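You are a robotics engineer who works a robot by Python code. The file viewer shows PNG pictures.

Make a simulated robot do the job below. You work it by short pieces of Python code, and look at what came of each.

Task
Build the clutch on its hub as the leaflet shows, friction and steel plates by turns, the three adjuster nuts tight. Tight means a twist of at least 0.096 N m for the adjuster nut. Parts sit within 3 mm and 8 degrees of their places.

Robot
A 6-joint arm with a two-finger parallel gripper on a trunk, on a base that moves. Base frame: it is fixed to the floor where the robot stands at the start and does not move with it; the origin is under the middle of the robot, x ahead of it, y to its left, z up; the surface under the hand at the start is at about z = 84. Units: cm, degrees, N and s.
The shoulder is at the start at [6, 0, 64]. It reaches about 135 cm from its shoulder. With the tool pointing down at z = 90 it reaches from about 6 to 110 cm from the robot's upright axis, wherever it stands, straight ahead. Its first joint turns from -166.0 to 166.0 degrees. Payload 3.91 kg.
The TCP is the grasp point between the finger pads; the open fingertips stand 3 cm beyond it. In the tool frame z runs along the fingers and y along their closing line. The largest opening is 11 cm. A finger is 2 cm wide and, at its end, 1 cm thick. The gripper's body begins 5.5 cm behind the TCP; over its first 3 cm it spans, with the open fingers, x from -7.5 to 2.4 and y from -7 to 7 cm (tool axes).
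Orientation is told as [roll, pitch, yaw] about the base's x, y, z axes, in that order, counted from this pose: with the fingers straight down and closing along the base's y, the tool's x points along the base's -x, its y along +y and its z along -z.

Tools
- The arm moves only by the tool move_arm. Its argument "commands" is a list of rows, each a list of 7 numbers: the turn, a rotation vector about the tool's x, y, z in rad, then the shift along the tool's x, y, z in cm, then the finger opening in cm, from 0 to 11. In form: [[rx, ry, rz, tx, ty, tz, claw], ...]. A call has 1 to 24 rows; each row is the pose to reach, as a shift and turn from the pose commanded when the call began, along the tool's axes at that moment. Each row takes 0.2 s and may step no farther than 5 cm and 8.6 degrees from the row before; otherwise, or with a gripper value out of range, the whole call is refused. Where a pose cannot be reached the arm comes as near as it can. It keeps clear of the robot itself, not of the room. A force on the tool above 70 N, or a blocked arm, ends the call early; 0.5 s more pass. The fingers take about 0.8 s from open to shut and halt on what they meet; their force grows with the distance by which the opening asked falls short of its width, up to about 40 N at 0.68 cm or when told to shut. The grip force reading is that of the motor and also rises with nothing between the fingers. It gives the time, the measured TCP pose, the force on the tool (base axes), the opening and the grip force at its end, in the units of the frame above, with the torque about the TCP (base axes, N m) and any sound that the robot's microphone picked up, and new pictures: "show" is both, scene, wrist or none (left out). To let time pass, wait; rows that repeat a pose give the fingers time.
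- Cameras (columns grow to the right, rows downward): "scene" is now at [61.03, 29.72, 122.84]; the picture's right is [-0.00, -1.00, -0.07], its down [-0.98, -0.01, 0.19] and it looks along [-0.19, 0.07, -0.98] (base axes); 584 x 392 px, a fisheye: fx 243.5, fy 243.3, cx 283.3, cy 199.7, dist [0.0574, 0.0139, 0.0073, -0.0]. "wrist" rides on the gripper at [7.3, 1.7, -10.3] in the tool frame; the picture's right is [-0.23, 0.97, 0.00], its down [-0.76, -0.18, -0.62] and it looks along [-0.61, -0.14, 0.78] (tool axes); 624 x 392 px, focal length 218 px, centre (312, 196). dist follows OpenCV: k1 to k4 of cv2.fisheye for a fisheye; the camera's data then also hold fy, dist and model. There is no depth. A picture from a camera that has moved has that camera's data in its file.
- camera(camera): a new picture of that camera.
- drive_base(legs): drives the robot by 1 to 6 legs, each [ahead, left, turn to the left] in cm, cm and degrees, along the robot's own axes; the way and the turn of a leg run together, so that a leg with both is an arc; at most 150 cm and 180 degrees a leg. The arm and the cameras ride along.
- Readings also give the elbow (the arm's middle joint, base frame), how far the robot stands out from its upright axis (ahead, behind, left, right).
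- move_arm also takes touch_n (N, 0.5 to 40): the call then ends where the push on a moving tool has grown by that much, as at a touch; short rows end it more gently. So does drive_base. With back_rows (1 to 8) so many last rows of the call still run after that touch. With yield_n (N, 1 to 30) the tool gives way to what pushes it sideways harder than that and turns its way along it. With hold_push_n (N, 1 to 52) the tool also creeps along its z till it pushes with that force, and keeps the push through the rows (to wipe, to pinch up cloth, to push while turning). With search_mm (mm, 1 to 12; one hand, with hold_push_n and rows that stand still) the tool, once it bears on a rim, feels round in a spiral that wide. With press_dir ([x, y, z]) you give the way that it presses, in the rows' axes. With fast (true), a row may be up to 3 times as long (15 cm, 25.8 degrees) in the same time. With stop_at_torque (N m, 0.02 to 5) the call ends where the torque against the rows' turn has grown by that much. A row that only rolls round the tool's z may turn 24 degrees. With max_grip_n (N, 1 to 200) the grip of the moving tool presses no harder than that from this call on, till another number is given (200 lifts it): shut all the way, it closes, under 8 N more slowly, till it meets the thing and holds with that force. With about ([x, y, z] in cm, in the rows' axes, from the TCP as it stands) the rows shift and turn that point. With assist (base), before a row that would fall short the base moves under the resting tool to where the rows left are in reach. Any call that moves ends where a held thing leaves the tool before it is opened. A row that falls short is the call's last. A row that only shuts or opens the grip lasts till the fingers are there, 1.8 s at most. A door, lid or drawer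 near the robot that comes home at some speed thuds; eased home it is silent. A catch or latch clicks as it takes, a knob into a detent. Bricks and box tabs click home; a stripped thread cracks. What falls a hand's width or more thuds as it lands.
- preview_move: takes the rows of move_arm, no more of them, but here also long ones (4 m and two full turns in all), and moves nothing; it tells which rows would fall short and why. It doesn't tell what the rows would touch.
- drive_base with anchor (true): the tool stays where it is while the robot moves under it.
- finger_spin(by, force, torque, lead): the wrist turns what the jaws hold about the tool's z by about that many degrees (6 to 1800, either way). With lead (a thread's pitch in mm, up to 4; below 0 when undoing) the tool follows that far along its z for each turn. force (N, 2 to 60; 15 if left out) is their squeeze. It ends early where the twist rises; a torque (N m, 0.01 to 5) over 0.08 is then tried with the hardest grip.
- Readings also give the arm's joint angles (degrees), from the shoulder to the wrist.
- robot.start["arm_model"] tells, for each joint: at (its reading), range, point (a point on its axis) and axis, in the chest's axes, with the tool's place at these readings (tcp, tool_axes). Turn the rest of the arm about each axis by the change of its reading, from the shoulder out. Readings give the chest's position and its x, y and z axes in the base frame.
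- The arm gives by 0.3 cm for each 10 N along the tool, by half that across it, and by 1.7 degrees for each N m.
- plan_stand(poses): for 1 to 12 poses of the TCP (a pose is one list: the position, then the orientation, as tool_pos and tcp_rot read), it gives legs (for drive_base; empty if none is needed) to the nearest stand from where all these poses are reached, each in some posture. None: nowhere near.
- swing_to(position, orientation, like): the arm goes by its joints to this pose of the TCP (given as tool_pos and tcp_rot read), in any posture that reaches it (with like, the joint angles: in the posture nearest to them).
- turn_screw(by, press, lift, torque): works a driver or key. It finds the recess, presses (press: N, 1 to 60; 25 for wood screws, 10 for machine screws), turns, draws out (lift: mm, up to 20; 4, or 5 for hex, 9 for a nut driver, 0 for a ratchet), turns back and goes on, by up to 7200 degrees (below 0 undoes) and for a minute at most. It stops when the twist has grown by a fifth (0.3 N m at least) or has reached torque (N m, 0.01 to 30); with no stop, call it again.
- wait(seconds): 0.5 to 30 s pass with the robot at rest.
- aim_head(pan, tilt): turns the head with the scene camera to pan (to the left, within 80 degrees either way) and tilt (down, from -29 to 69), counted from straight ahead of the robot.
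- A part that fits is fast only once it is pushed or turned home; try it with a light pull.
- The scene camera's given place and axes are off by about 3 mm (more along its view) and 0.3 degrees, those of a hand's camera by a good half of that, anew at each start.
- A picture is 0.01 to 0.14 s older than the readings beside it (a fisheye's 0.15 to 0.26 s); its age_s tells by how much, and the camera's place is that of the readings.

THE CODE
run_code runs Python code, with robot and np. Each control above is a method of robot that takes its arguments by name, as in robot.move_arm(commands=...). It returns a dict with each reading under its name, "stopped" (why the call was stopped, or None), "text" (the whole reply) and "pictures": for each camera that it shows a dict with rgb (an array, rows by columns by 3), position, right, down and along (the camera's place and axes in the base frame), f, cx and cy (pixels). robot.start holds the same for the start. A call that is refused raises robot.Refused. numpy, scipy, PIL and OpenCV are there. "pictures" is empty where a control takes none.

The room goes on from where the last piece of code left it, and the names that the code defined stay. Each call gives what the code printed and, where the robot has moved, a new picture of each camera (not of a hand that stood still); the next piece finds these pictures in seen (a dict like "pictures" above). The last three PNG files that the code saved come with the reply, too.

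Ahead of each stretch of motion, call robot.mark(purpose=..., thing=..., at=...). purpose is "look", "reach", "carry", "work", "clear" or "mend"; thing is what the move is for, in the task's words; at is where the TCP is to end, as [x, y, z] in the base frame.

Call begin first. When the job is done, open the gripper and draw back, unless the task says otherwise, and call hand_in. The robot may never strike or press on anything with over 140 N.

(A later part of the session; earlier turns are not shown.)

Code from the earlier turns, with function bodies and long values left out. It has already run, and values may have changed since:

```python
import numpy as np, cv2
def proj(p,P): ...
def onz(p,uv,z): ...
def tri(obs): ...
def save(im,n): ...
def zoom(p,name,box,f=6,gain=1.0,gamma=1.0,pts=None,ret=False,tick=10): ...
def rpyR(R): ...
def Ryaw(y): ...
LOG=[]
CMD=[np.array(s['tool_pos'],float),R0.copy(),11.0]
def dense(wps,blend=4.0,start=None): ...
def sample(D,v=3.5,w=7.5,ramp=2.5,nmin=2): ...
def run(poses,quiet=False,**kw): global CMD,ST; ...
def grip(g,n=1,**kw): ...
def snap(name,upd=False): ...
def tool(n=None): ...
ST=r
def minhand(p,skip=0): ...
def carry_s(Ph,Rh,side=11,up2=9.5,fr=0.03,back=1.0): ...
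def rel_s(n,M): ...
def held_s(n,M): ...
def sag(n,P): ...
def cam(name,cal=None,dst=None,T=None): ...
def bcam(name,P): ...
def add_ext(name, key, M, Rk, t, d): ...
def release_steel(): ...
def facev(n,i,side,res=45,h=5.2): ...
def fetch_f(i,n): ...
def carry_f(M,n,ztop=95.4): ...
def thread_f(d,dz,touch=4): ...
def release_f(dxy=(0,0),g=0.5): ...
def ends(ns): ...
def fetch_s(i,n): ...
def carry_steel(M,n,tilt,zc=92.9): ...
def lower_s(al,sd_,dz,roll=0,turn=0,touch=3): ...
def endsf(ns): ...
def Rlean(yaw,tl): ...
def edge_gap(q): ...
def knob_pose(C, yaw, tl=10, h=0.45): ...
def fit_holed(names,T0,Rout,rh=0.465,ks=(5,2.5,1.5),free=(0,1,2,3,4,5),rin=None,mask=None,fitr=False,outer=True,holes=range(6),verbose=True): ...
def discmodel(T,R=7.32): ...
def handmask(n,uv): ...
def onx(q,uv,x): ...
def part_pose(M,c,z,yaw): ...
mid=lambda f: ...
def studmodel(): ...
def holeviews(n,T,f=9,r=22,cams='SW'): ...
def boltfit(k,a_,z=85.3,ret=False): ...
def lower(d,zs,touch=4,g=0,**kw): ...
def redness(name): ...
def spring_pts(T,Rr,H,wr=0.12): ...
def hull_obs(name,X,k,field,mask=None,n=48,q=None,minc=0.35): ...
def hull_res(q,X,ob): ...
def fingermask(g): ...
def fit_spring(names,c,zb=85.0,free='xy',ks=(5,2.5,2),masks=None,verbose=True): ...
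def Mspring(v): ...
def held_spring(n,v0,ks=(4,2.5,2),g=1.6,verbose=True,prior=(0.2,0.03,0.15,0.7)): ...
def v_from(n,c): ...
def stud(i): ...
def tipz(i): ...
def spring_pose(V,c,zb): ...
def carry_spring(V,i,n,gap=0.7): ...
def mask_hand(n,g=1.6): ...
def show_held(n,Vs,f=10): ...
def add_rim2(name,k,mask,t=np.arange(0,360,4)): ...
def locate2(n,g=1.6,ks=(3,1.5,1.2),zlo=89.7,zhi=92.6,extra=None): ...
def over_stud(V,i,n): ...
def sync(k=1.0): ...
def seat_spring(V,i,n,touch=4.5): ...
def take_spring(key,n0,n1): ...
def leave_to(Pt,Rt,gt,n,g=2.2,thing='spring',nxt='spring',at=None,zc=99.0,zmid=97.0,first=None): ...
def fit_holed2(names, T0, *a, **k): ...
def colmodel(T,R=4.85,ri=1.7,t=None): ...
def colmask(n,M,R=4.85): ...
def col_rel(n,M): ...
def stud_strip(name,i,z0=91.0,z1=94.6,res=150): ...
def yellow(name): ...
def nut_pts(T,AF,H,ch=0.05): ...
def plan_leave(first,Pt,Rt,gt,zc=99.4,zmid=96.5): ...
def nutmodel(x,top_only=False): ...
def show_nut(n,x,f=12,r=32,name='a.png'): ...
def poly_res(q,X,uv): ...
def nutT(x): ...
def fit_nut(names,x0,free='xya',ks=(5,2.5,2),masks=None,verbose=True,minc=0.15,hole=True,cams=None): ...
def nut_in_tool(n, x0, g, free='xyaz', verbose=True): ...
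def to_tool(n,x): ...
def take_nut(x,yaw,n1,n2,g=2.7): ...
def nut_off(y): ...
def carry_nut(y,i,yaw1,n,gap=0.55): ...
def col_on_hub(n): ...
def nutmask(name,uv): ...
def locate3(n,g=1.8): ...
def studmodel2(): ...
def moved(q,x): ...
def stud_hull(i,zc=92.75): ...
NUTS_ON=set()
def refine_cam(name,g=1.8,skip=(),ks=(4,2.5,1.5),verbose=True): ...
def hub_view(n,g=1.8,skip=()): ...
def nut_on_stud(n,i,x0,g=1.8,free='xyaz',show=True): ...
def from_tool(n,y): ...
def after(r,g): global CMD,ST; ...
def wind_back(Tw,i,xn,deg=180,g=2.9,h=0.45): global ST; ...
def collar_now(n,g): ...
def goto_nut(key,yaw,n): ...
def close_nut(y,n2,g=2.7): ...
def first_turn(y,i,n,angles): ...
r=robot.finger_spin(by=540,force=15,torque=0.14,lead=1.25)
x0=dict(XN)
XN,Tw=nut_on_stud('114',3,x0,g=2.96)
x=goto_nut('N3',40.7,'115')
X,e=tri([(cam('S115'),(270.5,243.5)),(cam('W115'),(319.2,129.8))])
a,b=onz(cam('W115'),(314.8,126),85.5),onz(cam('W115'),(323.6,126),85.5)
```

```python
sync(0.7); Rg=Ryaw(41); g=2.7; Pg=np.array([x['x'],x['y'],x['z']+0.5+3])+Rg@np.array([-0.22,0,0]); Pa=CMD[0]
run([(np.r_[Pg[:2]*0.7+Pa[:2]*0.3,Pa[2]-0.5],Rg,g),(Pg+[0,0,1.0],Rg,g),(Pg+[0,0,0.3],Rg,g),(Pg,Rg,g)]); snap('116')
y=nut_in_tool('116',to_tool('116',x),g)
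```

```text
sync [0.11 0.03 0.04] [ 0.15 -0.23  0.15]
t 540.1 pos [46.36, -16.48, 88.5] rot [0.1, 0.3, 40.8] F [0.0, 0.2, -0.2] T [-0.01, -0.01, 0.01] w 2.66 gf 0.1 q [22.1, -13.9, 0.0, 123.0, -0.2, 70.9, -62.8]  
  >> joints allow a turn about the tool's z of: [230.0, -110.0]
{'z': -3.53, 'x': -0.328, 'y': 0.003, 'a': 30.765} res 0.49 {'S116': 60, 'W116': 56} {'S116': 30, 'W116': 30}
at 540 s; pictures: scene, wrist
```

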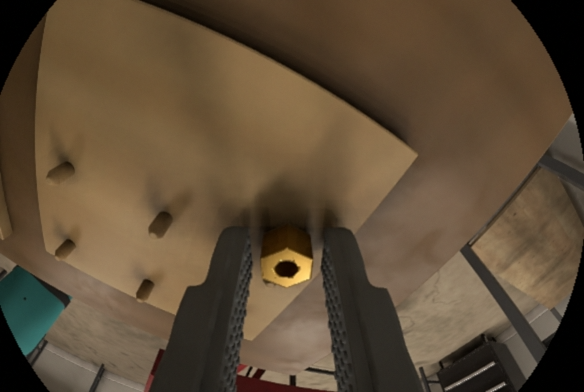

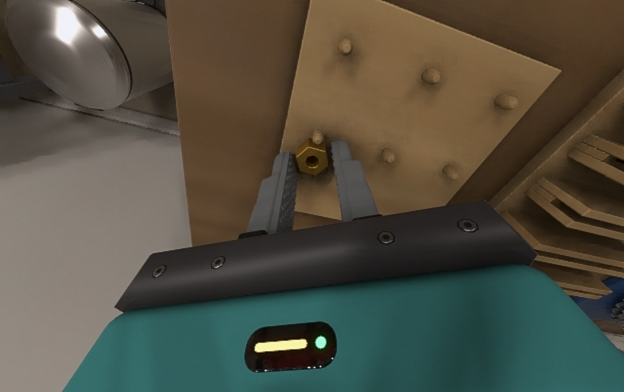

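```python
grip(0,2); snap('117'); YN=nut_in_tool('117',dict(x=y['x'],y=0,z=y['z'],a=30),1.85); assert 1.7<ST['grip_width']<1.9
carry_nut(YN,5,194,'118'); XN,Tw=nut_on_stud('118',5,from_tool('118',YN))
```

```text
t 540.9 pos [46.36, -16.52, 88.48] rot [0.1, -0.1, 40.8] F [0.2, 0.3, 0.1] T [0.0, -0.03, 0.03] w 1.82 gf 40.0 q [22.3, -13.9, 0.0, 123.0, 0.2, 70.7, -63.2]  
  >> mean force: [-0.02, 0.19, 0.07]
  >> joints allow a turn about the tool's z of: [230.0, -110.0]
{'z': -3.503, 'x': -0.325, 'y': 0.01, 'a': 31.863} res 0.37 {'S117': 30, 'W117': 25} {'S117': 29, 'W117': 30}
sync [0.03 0.04 0.03] [ 0.13 -0.08 -0.16]
23 (np.float64(1.7351498507830172), 'studs', 20) (np.float64(1.0029229083634164), 'studs', 22) j6 -153 -153
t 546.4 pos [42.14, 31.11, 98.07] rot [0.4, -0.1, -165.8] F [0.4, -0.3, -0.4] T [0.0, 0.04, 0.03] w 1.82 gf 40.0 q [-40.8, -11.4, 0.0, 110.7, -0.2, 80.7, -153.5]  
  >> joints allow a turn about the tool's z of: [320.0, -10.0]
S118 [ 0.19 -0.09 -0.05 -0.03 -0.1   0.1 ] rim [(60, 0.08), (55, 0.12)] studs [(0, 6, -0.9), (2, 15, -0.08), (4, 15, -0.64)]
W118 [ 0.09 -0.02 -0.01 -0.04 -0.02  0.02] rim [(66, 0.13), (68, 0.09)] studs [(0, 15, -0.63), (2, 10, 0.12), (4, 5, 0.26)]
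{'z': 94.517, 'x': 42.556, 'y': 31.131, 'a': -133.631} res 0.30 {'S118': 29, 'W118': 28} {'S118': 30, 'W118': 30}
nut-stud [0.04  0.102] bottom z 94.517 | tool axis-stud [-0.234  0.037] tips above nut bottom 0.54 tool tilt [ 0.03 -0.36] flats off -2.1
at 546 s; pictures: scene, wrist, a.png
```

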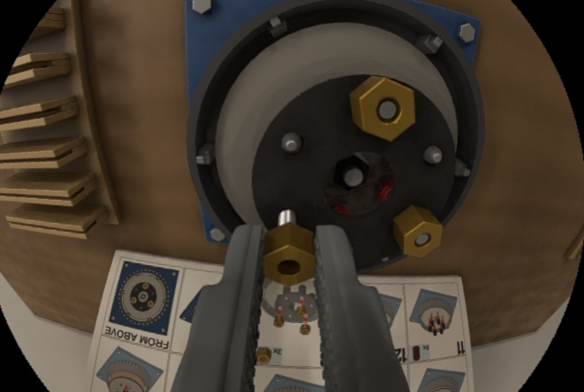

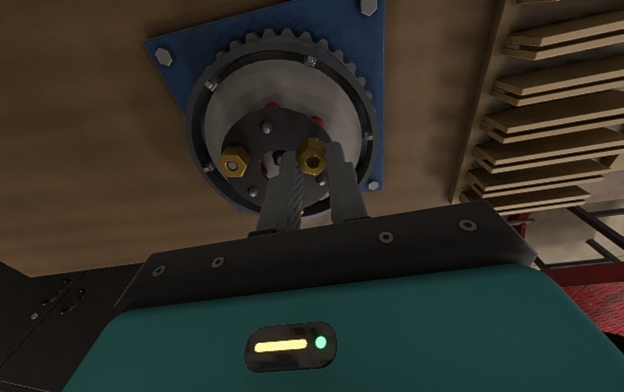

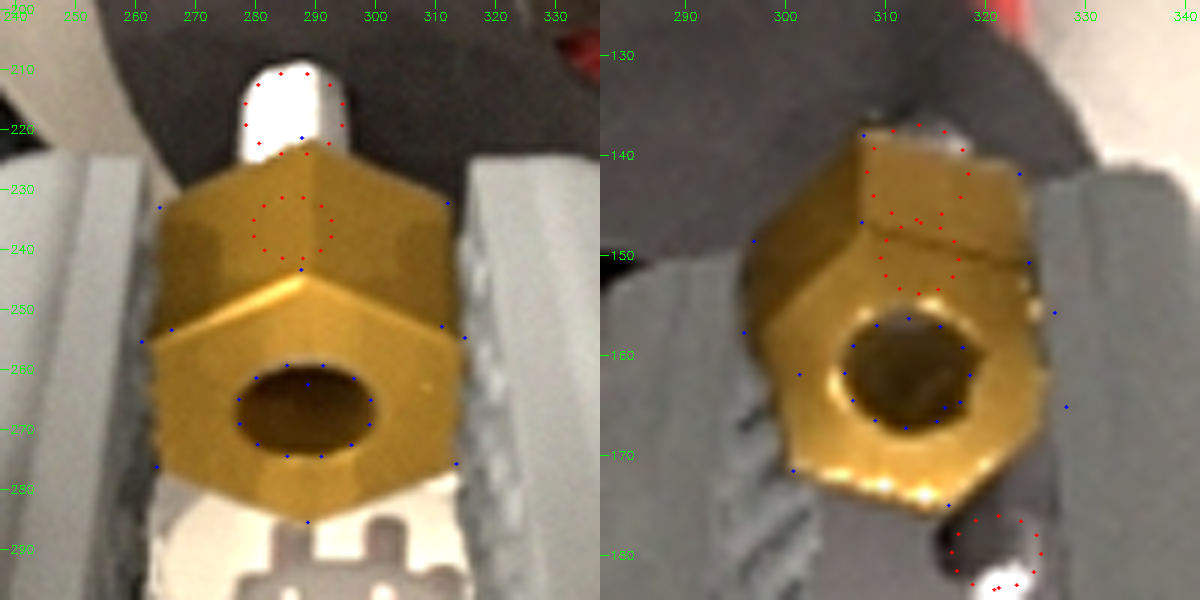

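```python
r=lower([-0.04,-0.09],(0.05,0.18,0.32,0.5,0.7,0.9,1.05,1.2,1.33),touch=3); snap('119')
XN,Tw=nut_on_stud('119',5,from_tool('119',YN))
```

```text
t 548.2 pos [42.25, 30.94, 97.77] rot [0.0, 0.0, -165.7] F [-0.1, 1.6, 1.4] T [0.08, 0.03, 0.01] w 1.82 gf 39.7 q [-40.6, -11.6, 0.0, 111.3, -0.1, 80.3, -153.7] STOP stopped in row 6: the force on the tool changed by as much as was asked; the commanded pose now lies on the row's line, as far along as the tool got
  >> joints allow a turn about the tool's z of: [320.0, -10.0]
  >> stopped in row 6: the force on the tool changed by as much as was asked; the commanded pose now lies on the row's line, as far along as the tool got
S119 [ 0.13 -0.1  -0.06 -0.23 -0.05  0.23] rim [(60, 0.11), (59, 0.11)] studs [(0, 7, -0.09), (2, 15, -0.19), (4, 15, -0.58)]
W119 [ 0.01 -0.05 -0.06 -0.07  0.    0.02] rim [(67, 0.08), (63, 0.08)] studs [(0, 15, -0.35), (2, 9, 0.16), (4, 7, 0.12)]
{'z': 94.133, 'x': 42.485, 'y': 30.931, 'a': -132.233} res 0.41 {'S119': 30, 'W119': 28} {'S119': 30, 'W119': 30}
nut-stud [-0.032 -0.098] bottom z 94.133 | tool axis-stud [-0.314 -0.176] tips above nut bottom 0.52 tool tilt [ 0.03 -0.17] flats off -3.4
at 548 s; pictures: scene, wrist, a.png
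```

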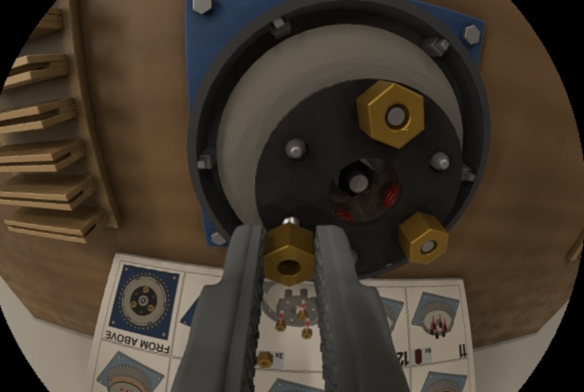

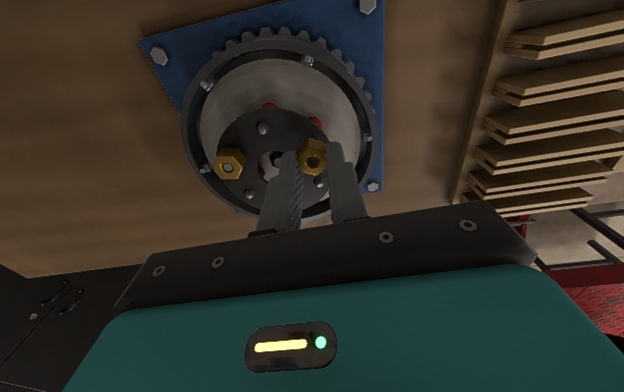

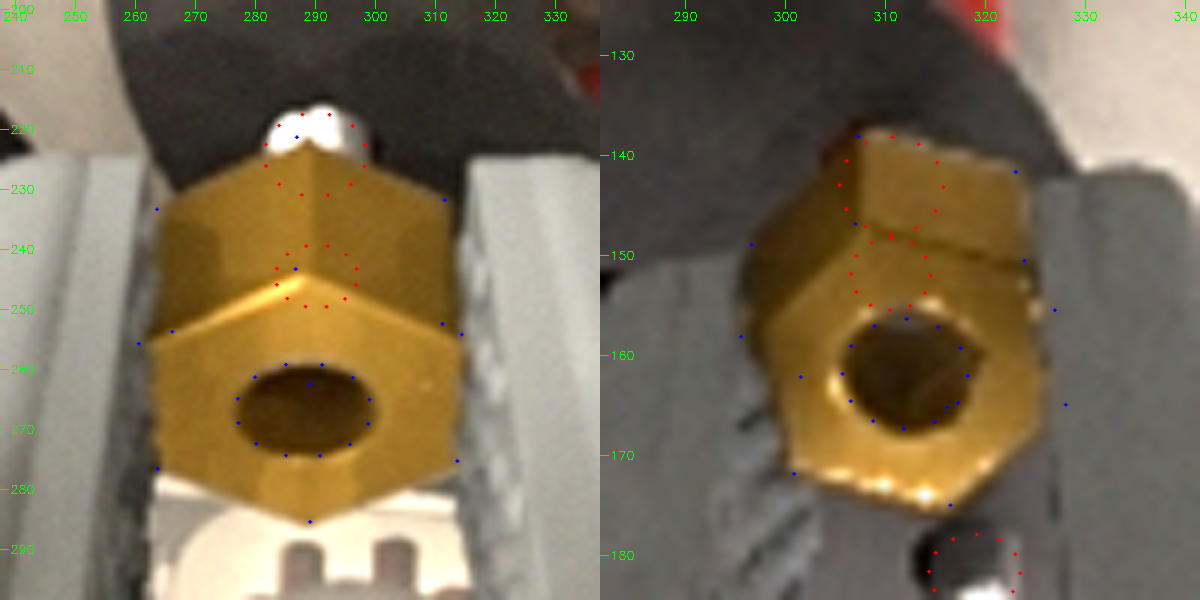

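```python
Pn=CMD[0]+[0.025,0.10,0]
r=run([(Pn,CMD[1],0)]*10,hold_push_n=4); snap('120')
XN,Tw=nut_on_stud('120',5,from_tool('120',YN))
```

```text
t 550.3 pos [42.33, 30.95, 96.93] rot [0.0, 0.0, -165.7] F [-0.4, 1.9, 4.7] T [0.05, 0.03, -0.04] w 1.82 gf 39.8 q [-40.6, -11.4, 0.0, 112.0, -0.1, 79.4, -153.7]  
  >> mean force: [-0.45, 0.89, 0.41]
  >> joints allow a turn about the tool's z of: [320.0, -10.0]
S120 [ 0.13 -0.07  0.   -0.2  -0.01  0.3 ] rim [(53, 0.14), (58, 0.18)] studs [(0, 7, -0.07), (2, 16, -0.1), (4, 15, -0.23)]
W120 [-0.01 -0.01  0.01 -0.09 -0.01  0.03] rim [(67, 0.11), (64, 0.1)] studs [(0, 15, -0.46), (2, 9, 0.19), (4, 6, 0.19)]
{'z': 93.39, 'x': 42.498, 'y': 31.025, 'a': -132.463} res 0.40 {'S120': 30, 'W120': 29} {'S120': 30, 'W120': 30}
nut-stud [-0.018 -0.004] bottom z 93.390 | tool axis-stud [-0.296 -0.077] tips above nut bottom 0.54 tool tilt [ 0.03 -0.14] flats off -3.2
at 550 s; pictures: scene, wrist, a.png
```

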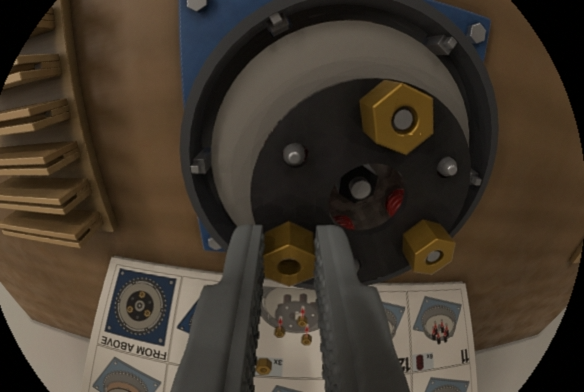

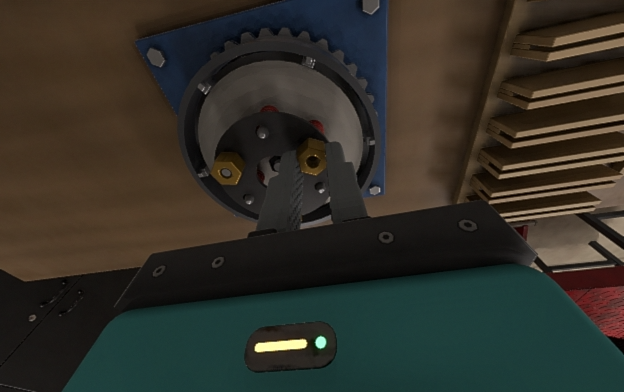

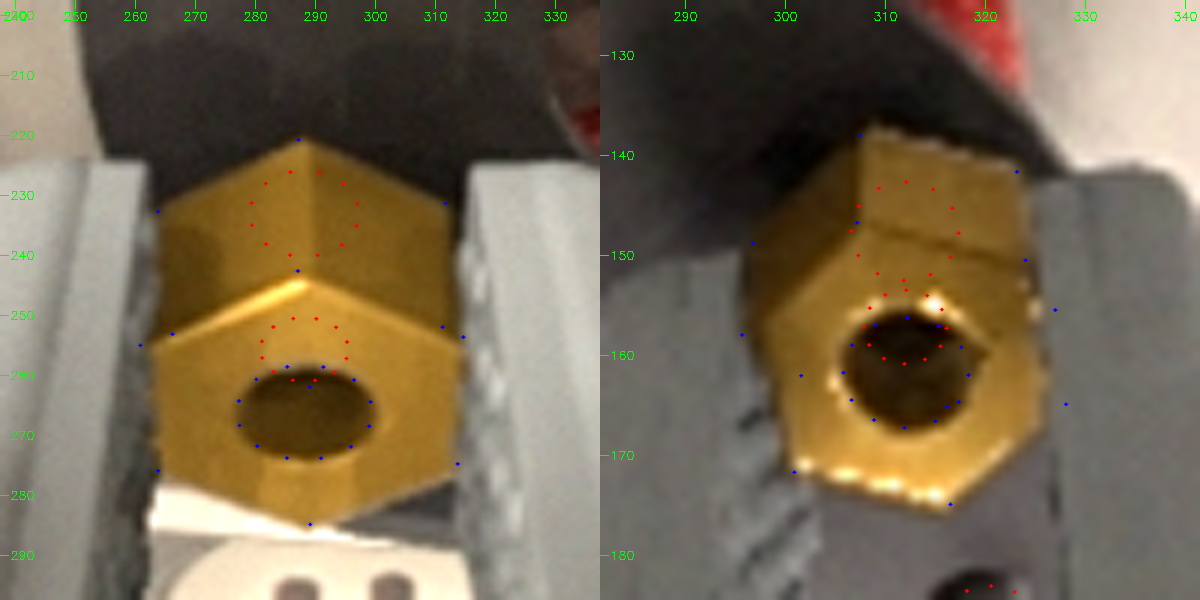

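```python
YN['x']=-0.305
XN,Tw=first_turn(YN,5,'121',[6,12]+[19]*14+[12,4])
```

```text
t 555.0 pos [42.39, 30.73, 96.79] rot [0.0, 0.1, -106.0] F [-0.4, 1.3, 3.1] T [0.03, -0.01, 0.03] w 1.82 gf 39.5 q [-40.2, -11.5, 0.0, 112.1, 0.0, 79.2, 146.2]  
  >> joints allow a turn about the tool's z of: [20.0, -310.0]
S121 [ 0.22 -0.02 -0.02  0.01 -0.14  0.78] rim [(50, 0.14), (61, 0.15)] studs [(0, 15, -0.09), (2, 16, -0.03), (4, 15, -0.05)]
W121 [ 0.03 -0.04  0.    0.05 -0.08 -0.02] rim [(56, 0.08), (58, 0.09)] studs [(0, 14, -0.81), (2, 8, -0.18)]
{'z': 93.28, 'x': 42.499, 'y': 31.009, 'a': -74.323} res 0.31 {'S121': 29, 'W121': 29} {'S121': 30, 'W121': 30}
nut-stud [-0.017 -0.02 ] bottom z 93.280 | tool axis-stud [-0.085 -0.306] tips above nut bottom 0.55 tool tilt [0.11 0.12] flats off -1.7
at 555 s; pictures: scene, wrist, a.png
```

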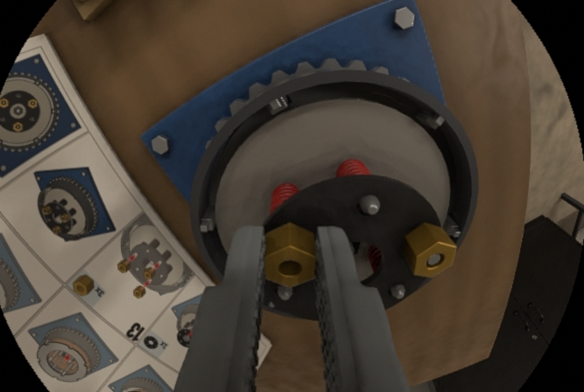

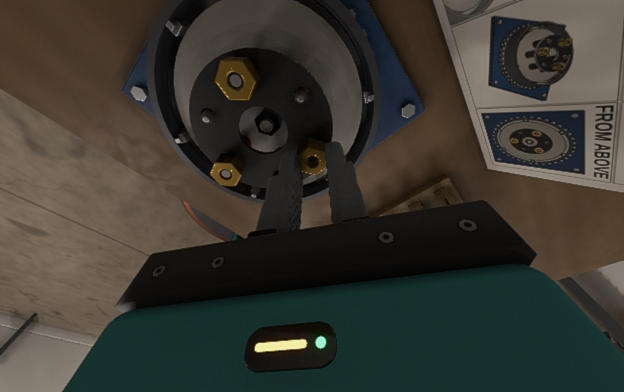

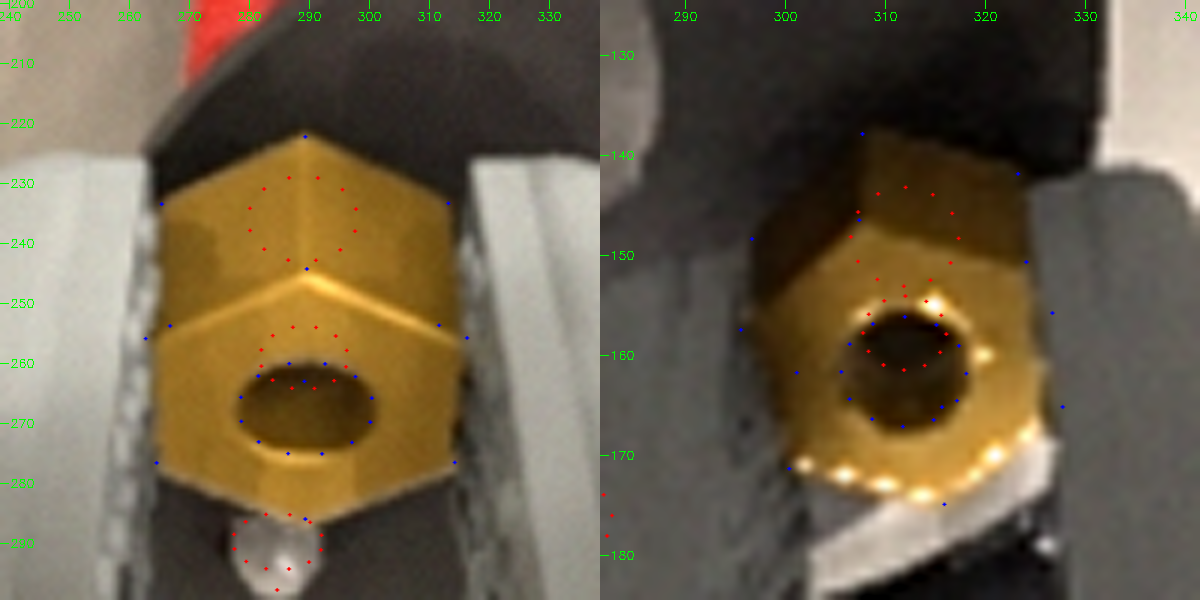

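```python
wind_back(Tw,5,XN,180,h=0.48); snap('122'); XN2,Tw2=nut_on_stud('122',5,XN,g=2.9,show=False)
off=np.linalg.norm((Tw2@[0,0,2.5,1])[:2]-stud(5)[:2]); assert off<0.16
r=robot.finger_spin(by=1440,force=15,torque=0.14,lead=1.25); after(r,r['grip_width']); snap('123')
x0=dict(XN); x0.update(z=92.92,a=rpyR(tool('123')[1])[2]+90)
XN,Tw=nut_on_stud('123',5,x0,g=2.96)
```

```text
shift [ 0.085  0.306 -0.067]
t 558.0 pos [42.55, 30.93, 96.62] rot [0.0, 0.2, 74.2] F [0.5, -0.3, 0.8] T [0.0, -0.01, 0.04] w 2.9 gf 0.1 q [-40.4, -11.1, 0.0, 112.1, -0.1, 79.1, -33.7]  
  >> joints allow a turn about the tool's z of: [200.0, -130.0]
S122 [-0.   -0.07 -0.    0.17  0.05 -0.2 ] rim [(50, 0.1), (56, 0.14)] studs [(0, 14, -0.24), (2, 6, -0.34)]
W122 [-0.01  0.03  0.02 -0.02  0.09 -0.03] rim [(69, 0.1), (66, 0.13)] studs [(0, 15, -0.06), (2, 15, -0.01), (4, 15, -0.56)]
{'z': 93.314, 'x': 42.499, 'y': 31.01, 'a': -74.998} res 0.78 {'S122': 60, 'W122': 60} {'S122': 30, 'W122': 30}
nut-stud [-0.018 -0.019] bottom z 93.314 | tool axis-stud [ 0.016 -0.051] tips above nut bottom 0.25 tool tilt [-0.13 -0.19] flats off -0.8
t 618.7 pos [42.52, 31.24, 96.17] rot [-0.2, -0.2, -105.8] F [-0.5, 0.3, 0.5] T [-0.01, 0.02, 0.0] w 2.94 gf 0.0 q [-40.4, -10.9, 0.0, 112.2, 0.0, 78.9, 146.2]  
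  >> mean force: [-0.14, -0.13, 0.14]
  >> fingers rolled: 1080.0
  >> strokes: 7
S123 [ 0.2  -0.05  0.02  0.01 -0.13  0.11] rim [(50, 0.13), (52, 0.15)] studs [(0, 15, -0.17), (2, 9, -0.12), (4, 15, -0.01)]
W123 [ 0.06 -0.08  0.05  0.01 -0.09 -0.01] rim [(55, 0.07), (59, 0.14)] studs [(0, 14, -0.48), (2, 8, -0.01)]
{'z': 92.924, 'x': 42.464, 'y': 30.978, 'a': -15.613} res 0.48 {'S123': 55, 'W123': 55} {}
nut-stud [-0.052 -0.051] bottom z 92.924 | tool axis-stud [0.088 0.075] tips above nut bottom 0.31 tool tilt [-0.18 -0.13] flats off -0.2
at 619 s; pictures: scene, wrist, a.png
```

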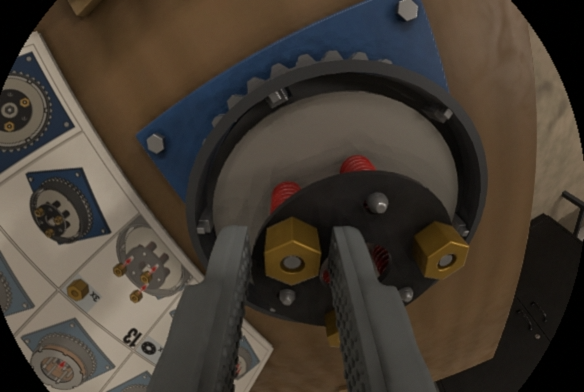

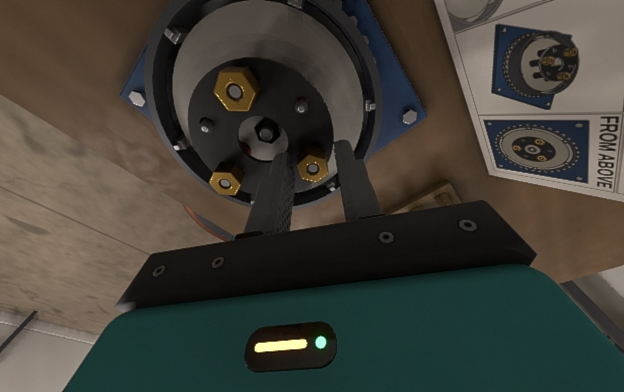

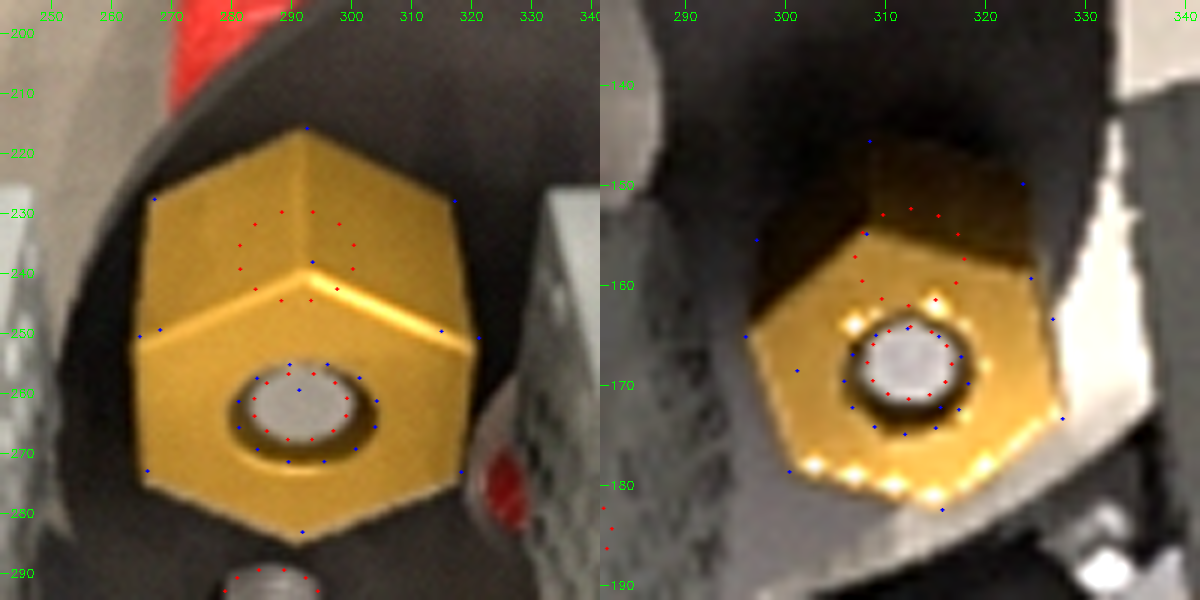

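```python
r=robot.finger_spin(by=540,force=15,torque=0.14,lead=1.25); after(r,r['grip_width']); snap('124')
x0=dict(XN); x0.update(z=92.9,a=rpyR(tool('124')[1])[2]+90)
XN,Tw=nut_on_stud('124',5,x0,g=2.96); collar_now('124',2.96)
```

```text
t 639.4 pos [42.46, 30.9, 96.37] rot [0.3, 0.6, 82.0] F [1.2, 0.4, 0.1] T [-0.03, 0.01, -0.02] w 2.94 gf 0.1 q [-40.5, -11.0, 0.0, 112.2, -0.2, 79.3, -41.5] STOP the twist at the wrist rose to the torque asked for
  >> mean force: [-0.13, 0.07, 0.18]
  >> fingers rolled: 38.0
  >> strokes: 2
  >> stopped: the twist at the wrist rose to the torque asked for
S124 [-0.01 -0.09 -0.07  0.11  0.06  0.02] rim [(49, 0.07), (52, 0.11)] studs [(0, 14, -0.21), (2, 6, -0.47)]
W124 [ 0.03  0.   -0.04 -0.03  0.1  -0.02] rim [(62, 0.09), (61, 0.12)] studs [(0, 15, -0.14), (2, 14, -0.03), (4, 14, -0.33)]
{'z': 93.0, 'x': 42.487, 'y': 31.088, 'a': 172.606} res 0.93 {'S124': 60, 'W124': 60} {}
nut-stud [-0.029  0.058] bottom z 93.000 | tool axis-stud [-0.034 -0.085] tips above nut bottom 0.28 tool tilt [-0.45 -0.63] flats off -0.6
locate 124 [ 0.01  0.01  0.07 -0.    0.1  -0.  ] [('S', 'rim', 46, np.float64(0.33)), ('S', 'rim', 51, np.float64(0.2)), ('W', 'rim', 59, np.float64(0.23)), ('W', 'rim', 61, np.float64(0.2))]
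centre [40.126 33.824 92.749] yaw 12.40 tilt [0.23 0.42] rad [4.81 0.45 1.69] res 0.19 143
at 639 s; pictures: scene, wrist, a.png
```

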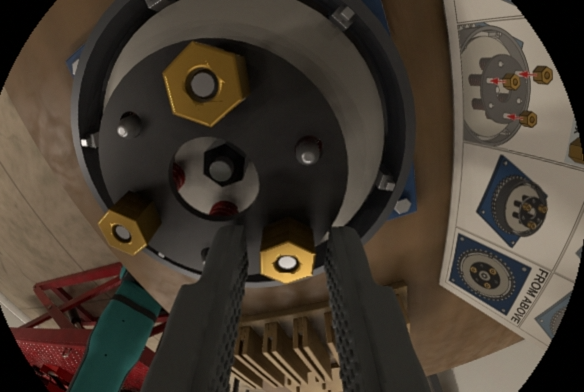

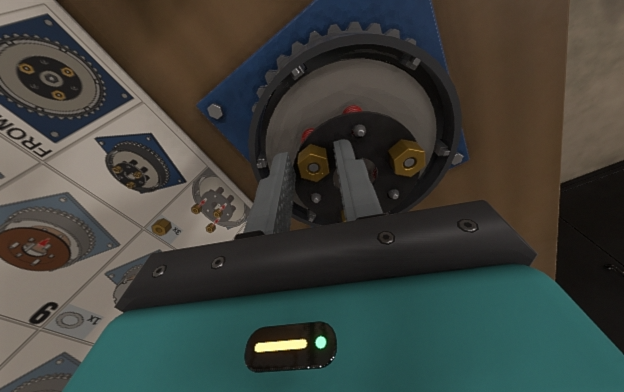

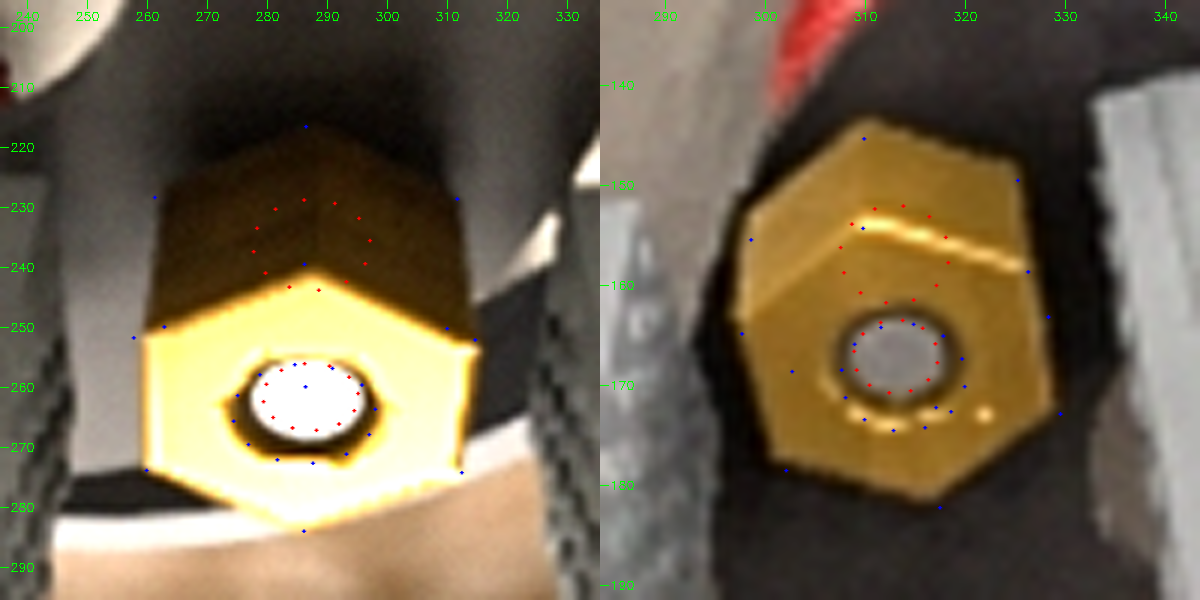

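```python
ims=[]
for n,i,a0,g in (('124',3,179,2.96),('123',3,179,2.96),('120',1,182,1.8),('114',1,182,2.96)):
    q=refine_cam('S'+n,g,skip=(5,),verbose=False); c=stud(i)
    x=fit_nut(['S'+n],dict(x=c[0],y=c[1],a=a0,z=92.85),free='azhf',cams={'S'+n:q},hole=False,ks=(4,2.5,2))
    u=proj(q,np.r_[c[:2],93.4]).round().astype(int)
    y={**x,'z':92.75}; T=nutT(y); base=nut_pts(T,1.9,1.4)[6:12]
    ims.append(zoom(q,'',(u[0]-45,u[1]-45,u[0]+45,u[1]+45),f=7,gain=3,gamma=0.8,ret=True,pts=[(nutmodel(x),(0,0,255)),(base,(255,0,0))]))
save(np.vstack([np.hstack(ims[:2]),np.hstack(ims[2:])]),'a.png')
print([ (l['time_s'],k,l[k]) for l in LOG for k in l if 'sound' in k.lower() or 'heard' in k.lower()])
```

```text
{'z': 92.868, 'f': 1.862, 'h': 1.425, 'a': 177.599} res 0.18 {'S124': 59} {}
{'z': 92.788, 'f': 1.898, 'h': 1.469, 'a': 180.553} res 0.32 {'S123': 60} {}
{'z': 92.814, 'f': 1.942, 'h': 1.396, 'a': 179.824} res 0.17 {'S120': 60} {}
{'z': 92.898, 'f': 1.97, 'h': 1.382, 'a': 179.259} res 0.41 {'S114': 60} {}
[]
at 639 s; pictures: a.png
```

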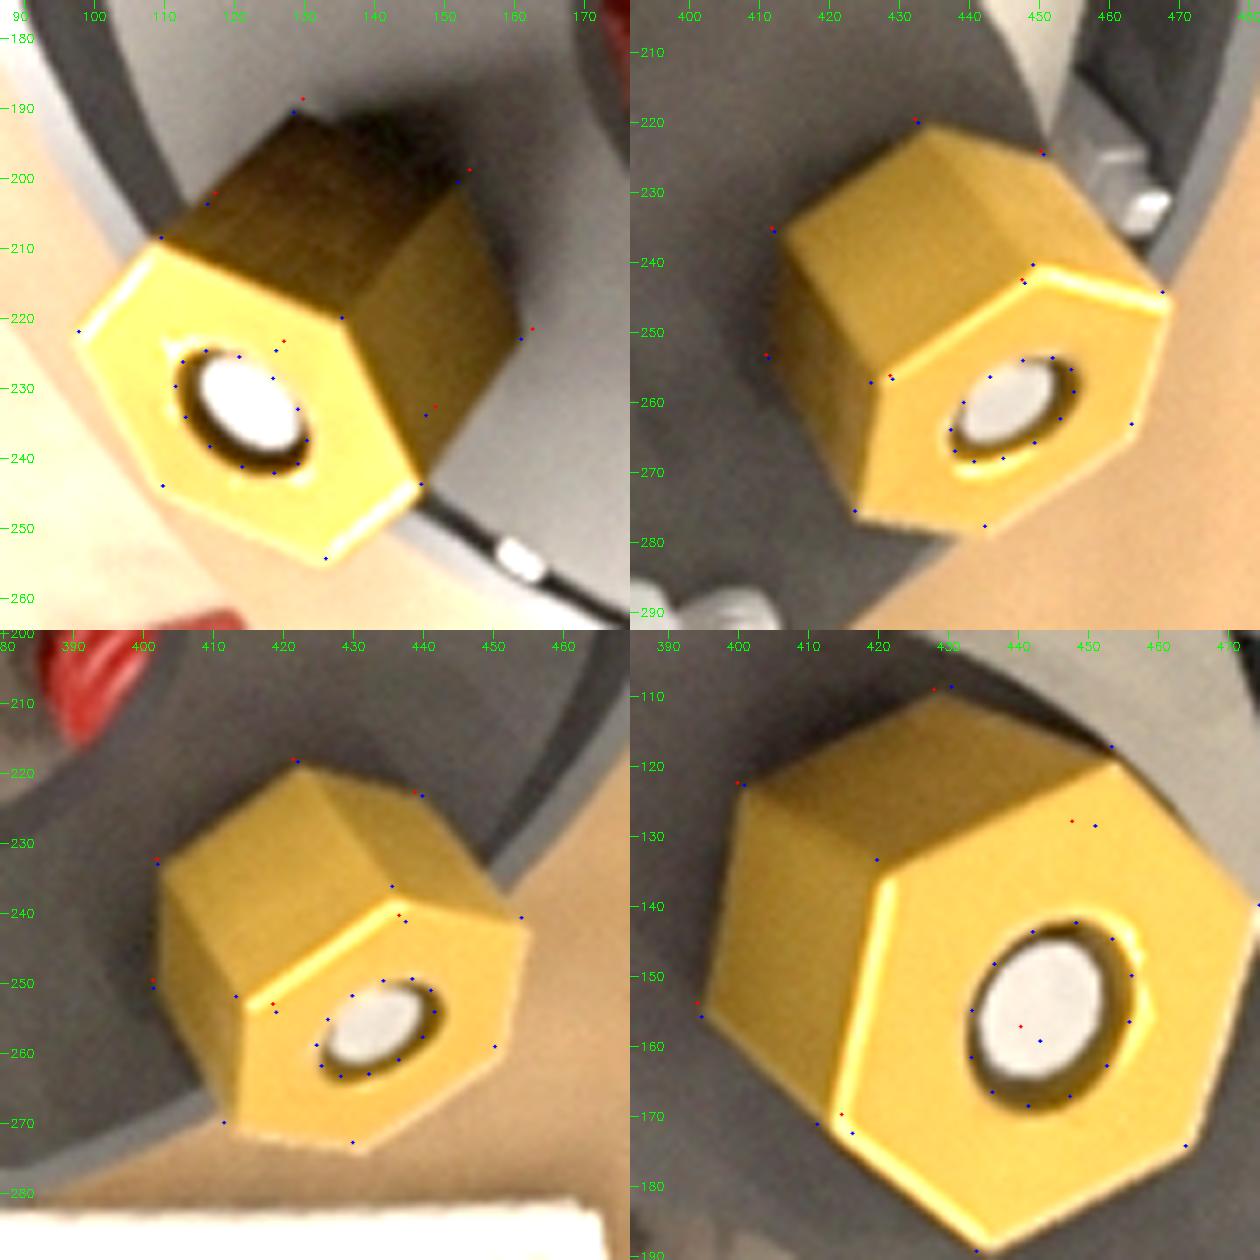

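```python
Pa,Ra=CMD[0].copy(),CMD[1].copy(); Pe=np.array([38.5,28.5,110.])
wp=[(Pa+[0,0,4.5],Ra,3.0),(Pe,Ra,10.5)]
p=sample(dense(wp,2.0,(Pa,Ra,2.95)),3.0,7,ramp=2.5); print([(x[0].round(1).tolist(),round(x[2],1)) for x in p],minhand(p,2))
robot.mark(purpose='clear',thing='adjuster nut',at=Pe.tolist())
run(p+[p[-1]]); snap('125')
zoom(cam('S125'),'a.png',(150,20,430,260),f=4,gain=1.8,tick=0); zoom(cam('W125'),'b.png',(220,40,420,220),f=5,gain=2,tick=0)
```

```text
[([42.5, 30.9, 96.9], np.float64(3.0)), ([42.5, 30.9, 98.5], np.float64(3.0)), ([42.2, 30.8, 101.1], np.float64(3.5)), ([41.3, 30.2, 103.5], np.float64(5.1)), ([40.3, 29.6, 105.8], np.float64(7.0)), ([39.3, 29.0, 108.1], np.float64(9.0)), ([38.7, 28.6, 109.5], np.float64(10.1)), ([38.5, 28.5, 110.0], np.float64(10.5))] (np.float64(3.8224874024912054), 'studs', 2)
t 641.4 pos [38.31, 28.64, 110.2] rot [0.2, 0.5, 82.0] F [0.6, -0.4, 1.5] T [0.0, -0.04, -0.01] w 10.51 gf 0.0 q [-41.6, -15.1, 0.0, 101.3, -0.2, 94.3, -40.4]  
  >> joints allow a turn about the tool's z of: [210.0, -130.0]
at 641 s; pictures: scene, wrist, a.png, b.png
```

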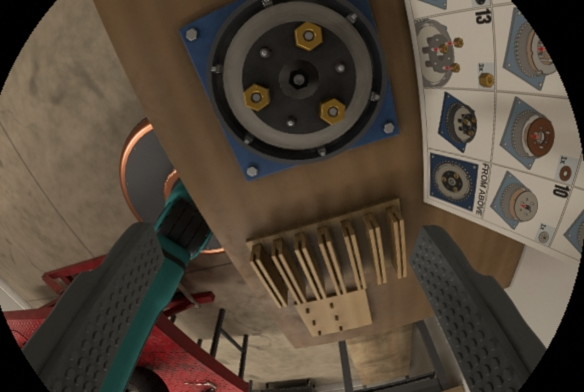

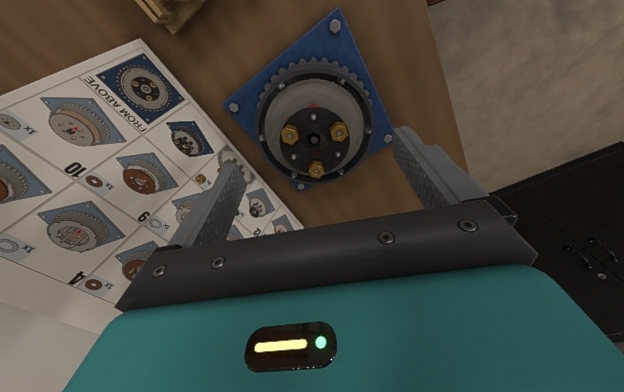

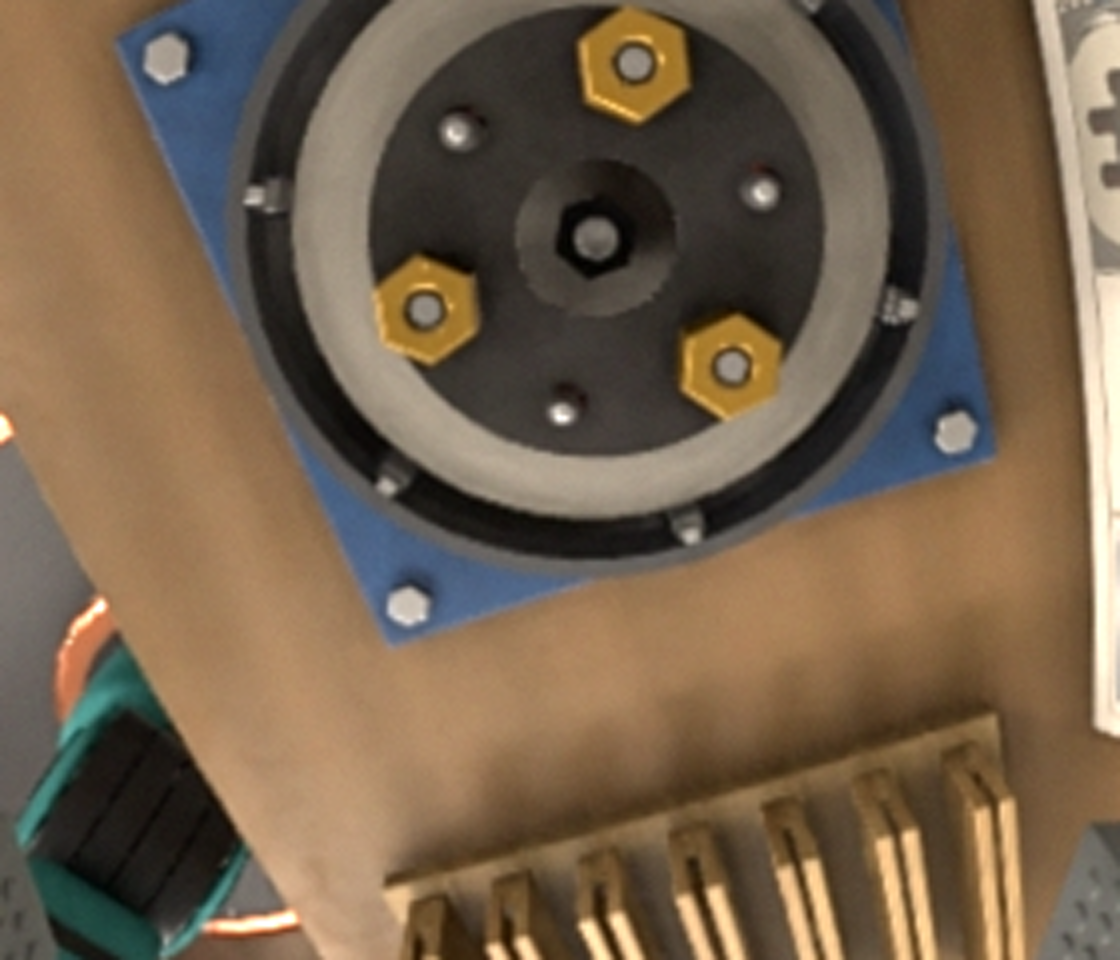

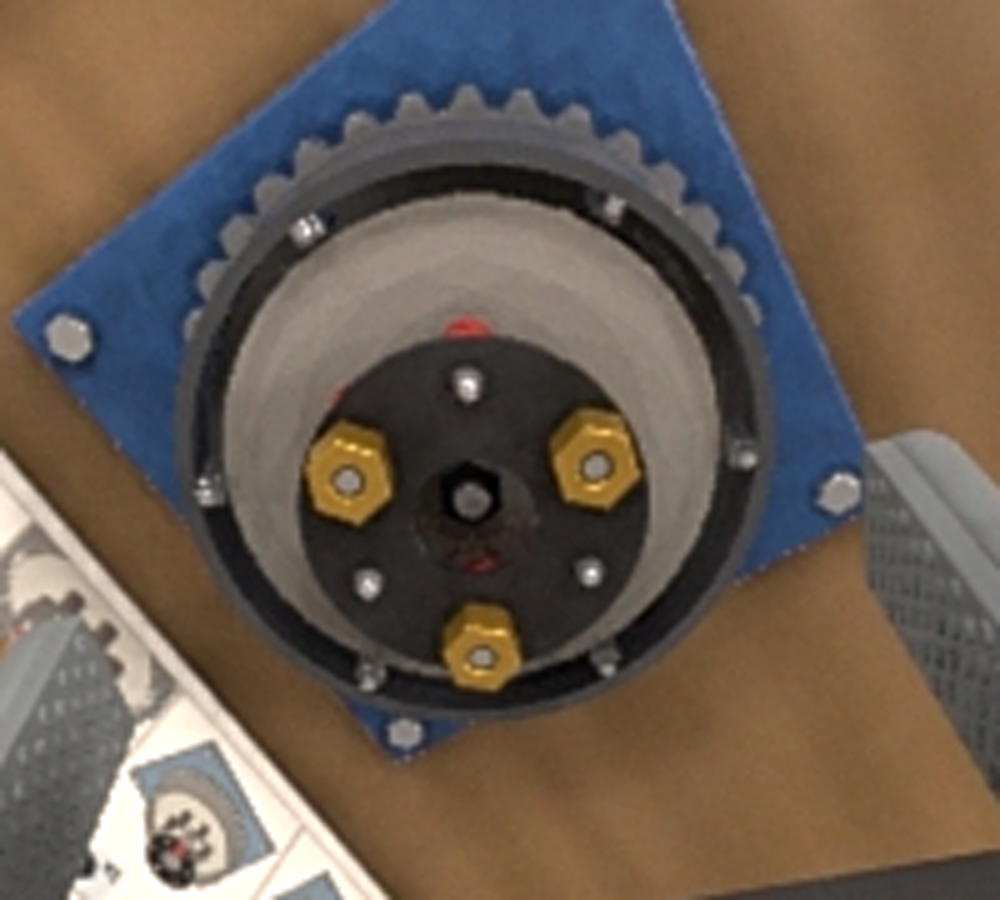

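Request:
hand_in()

```text
Handed in.
```

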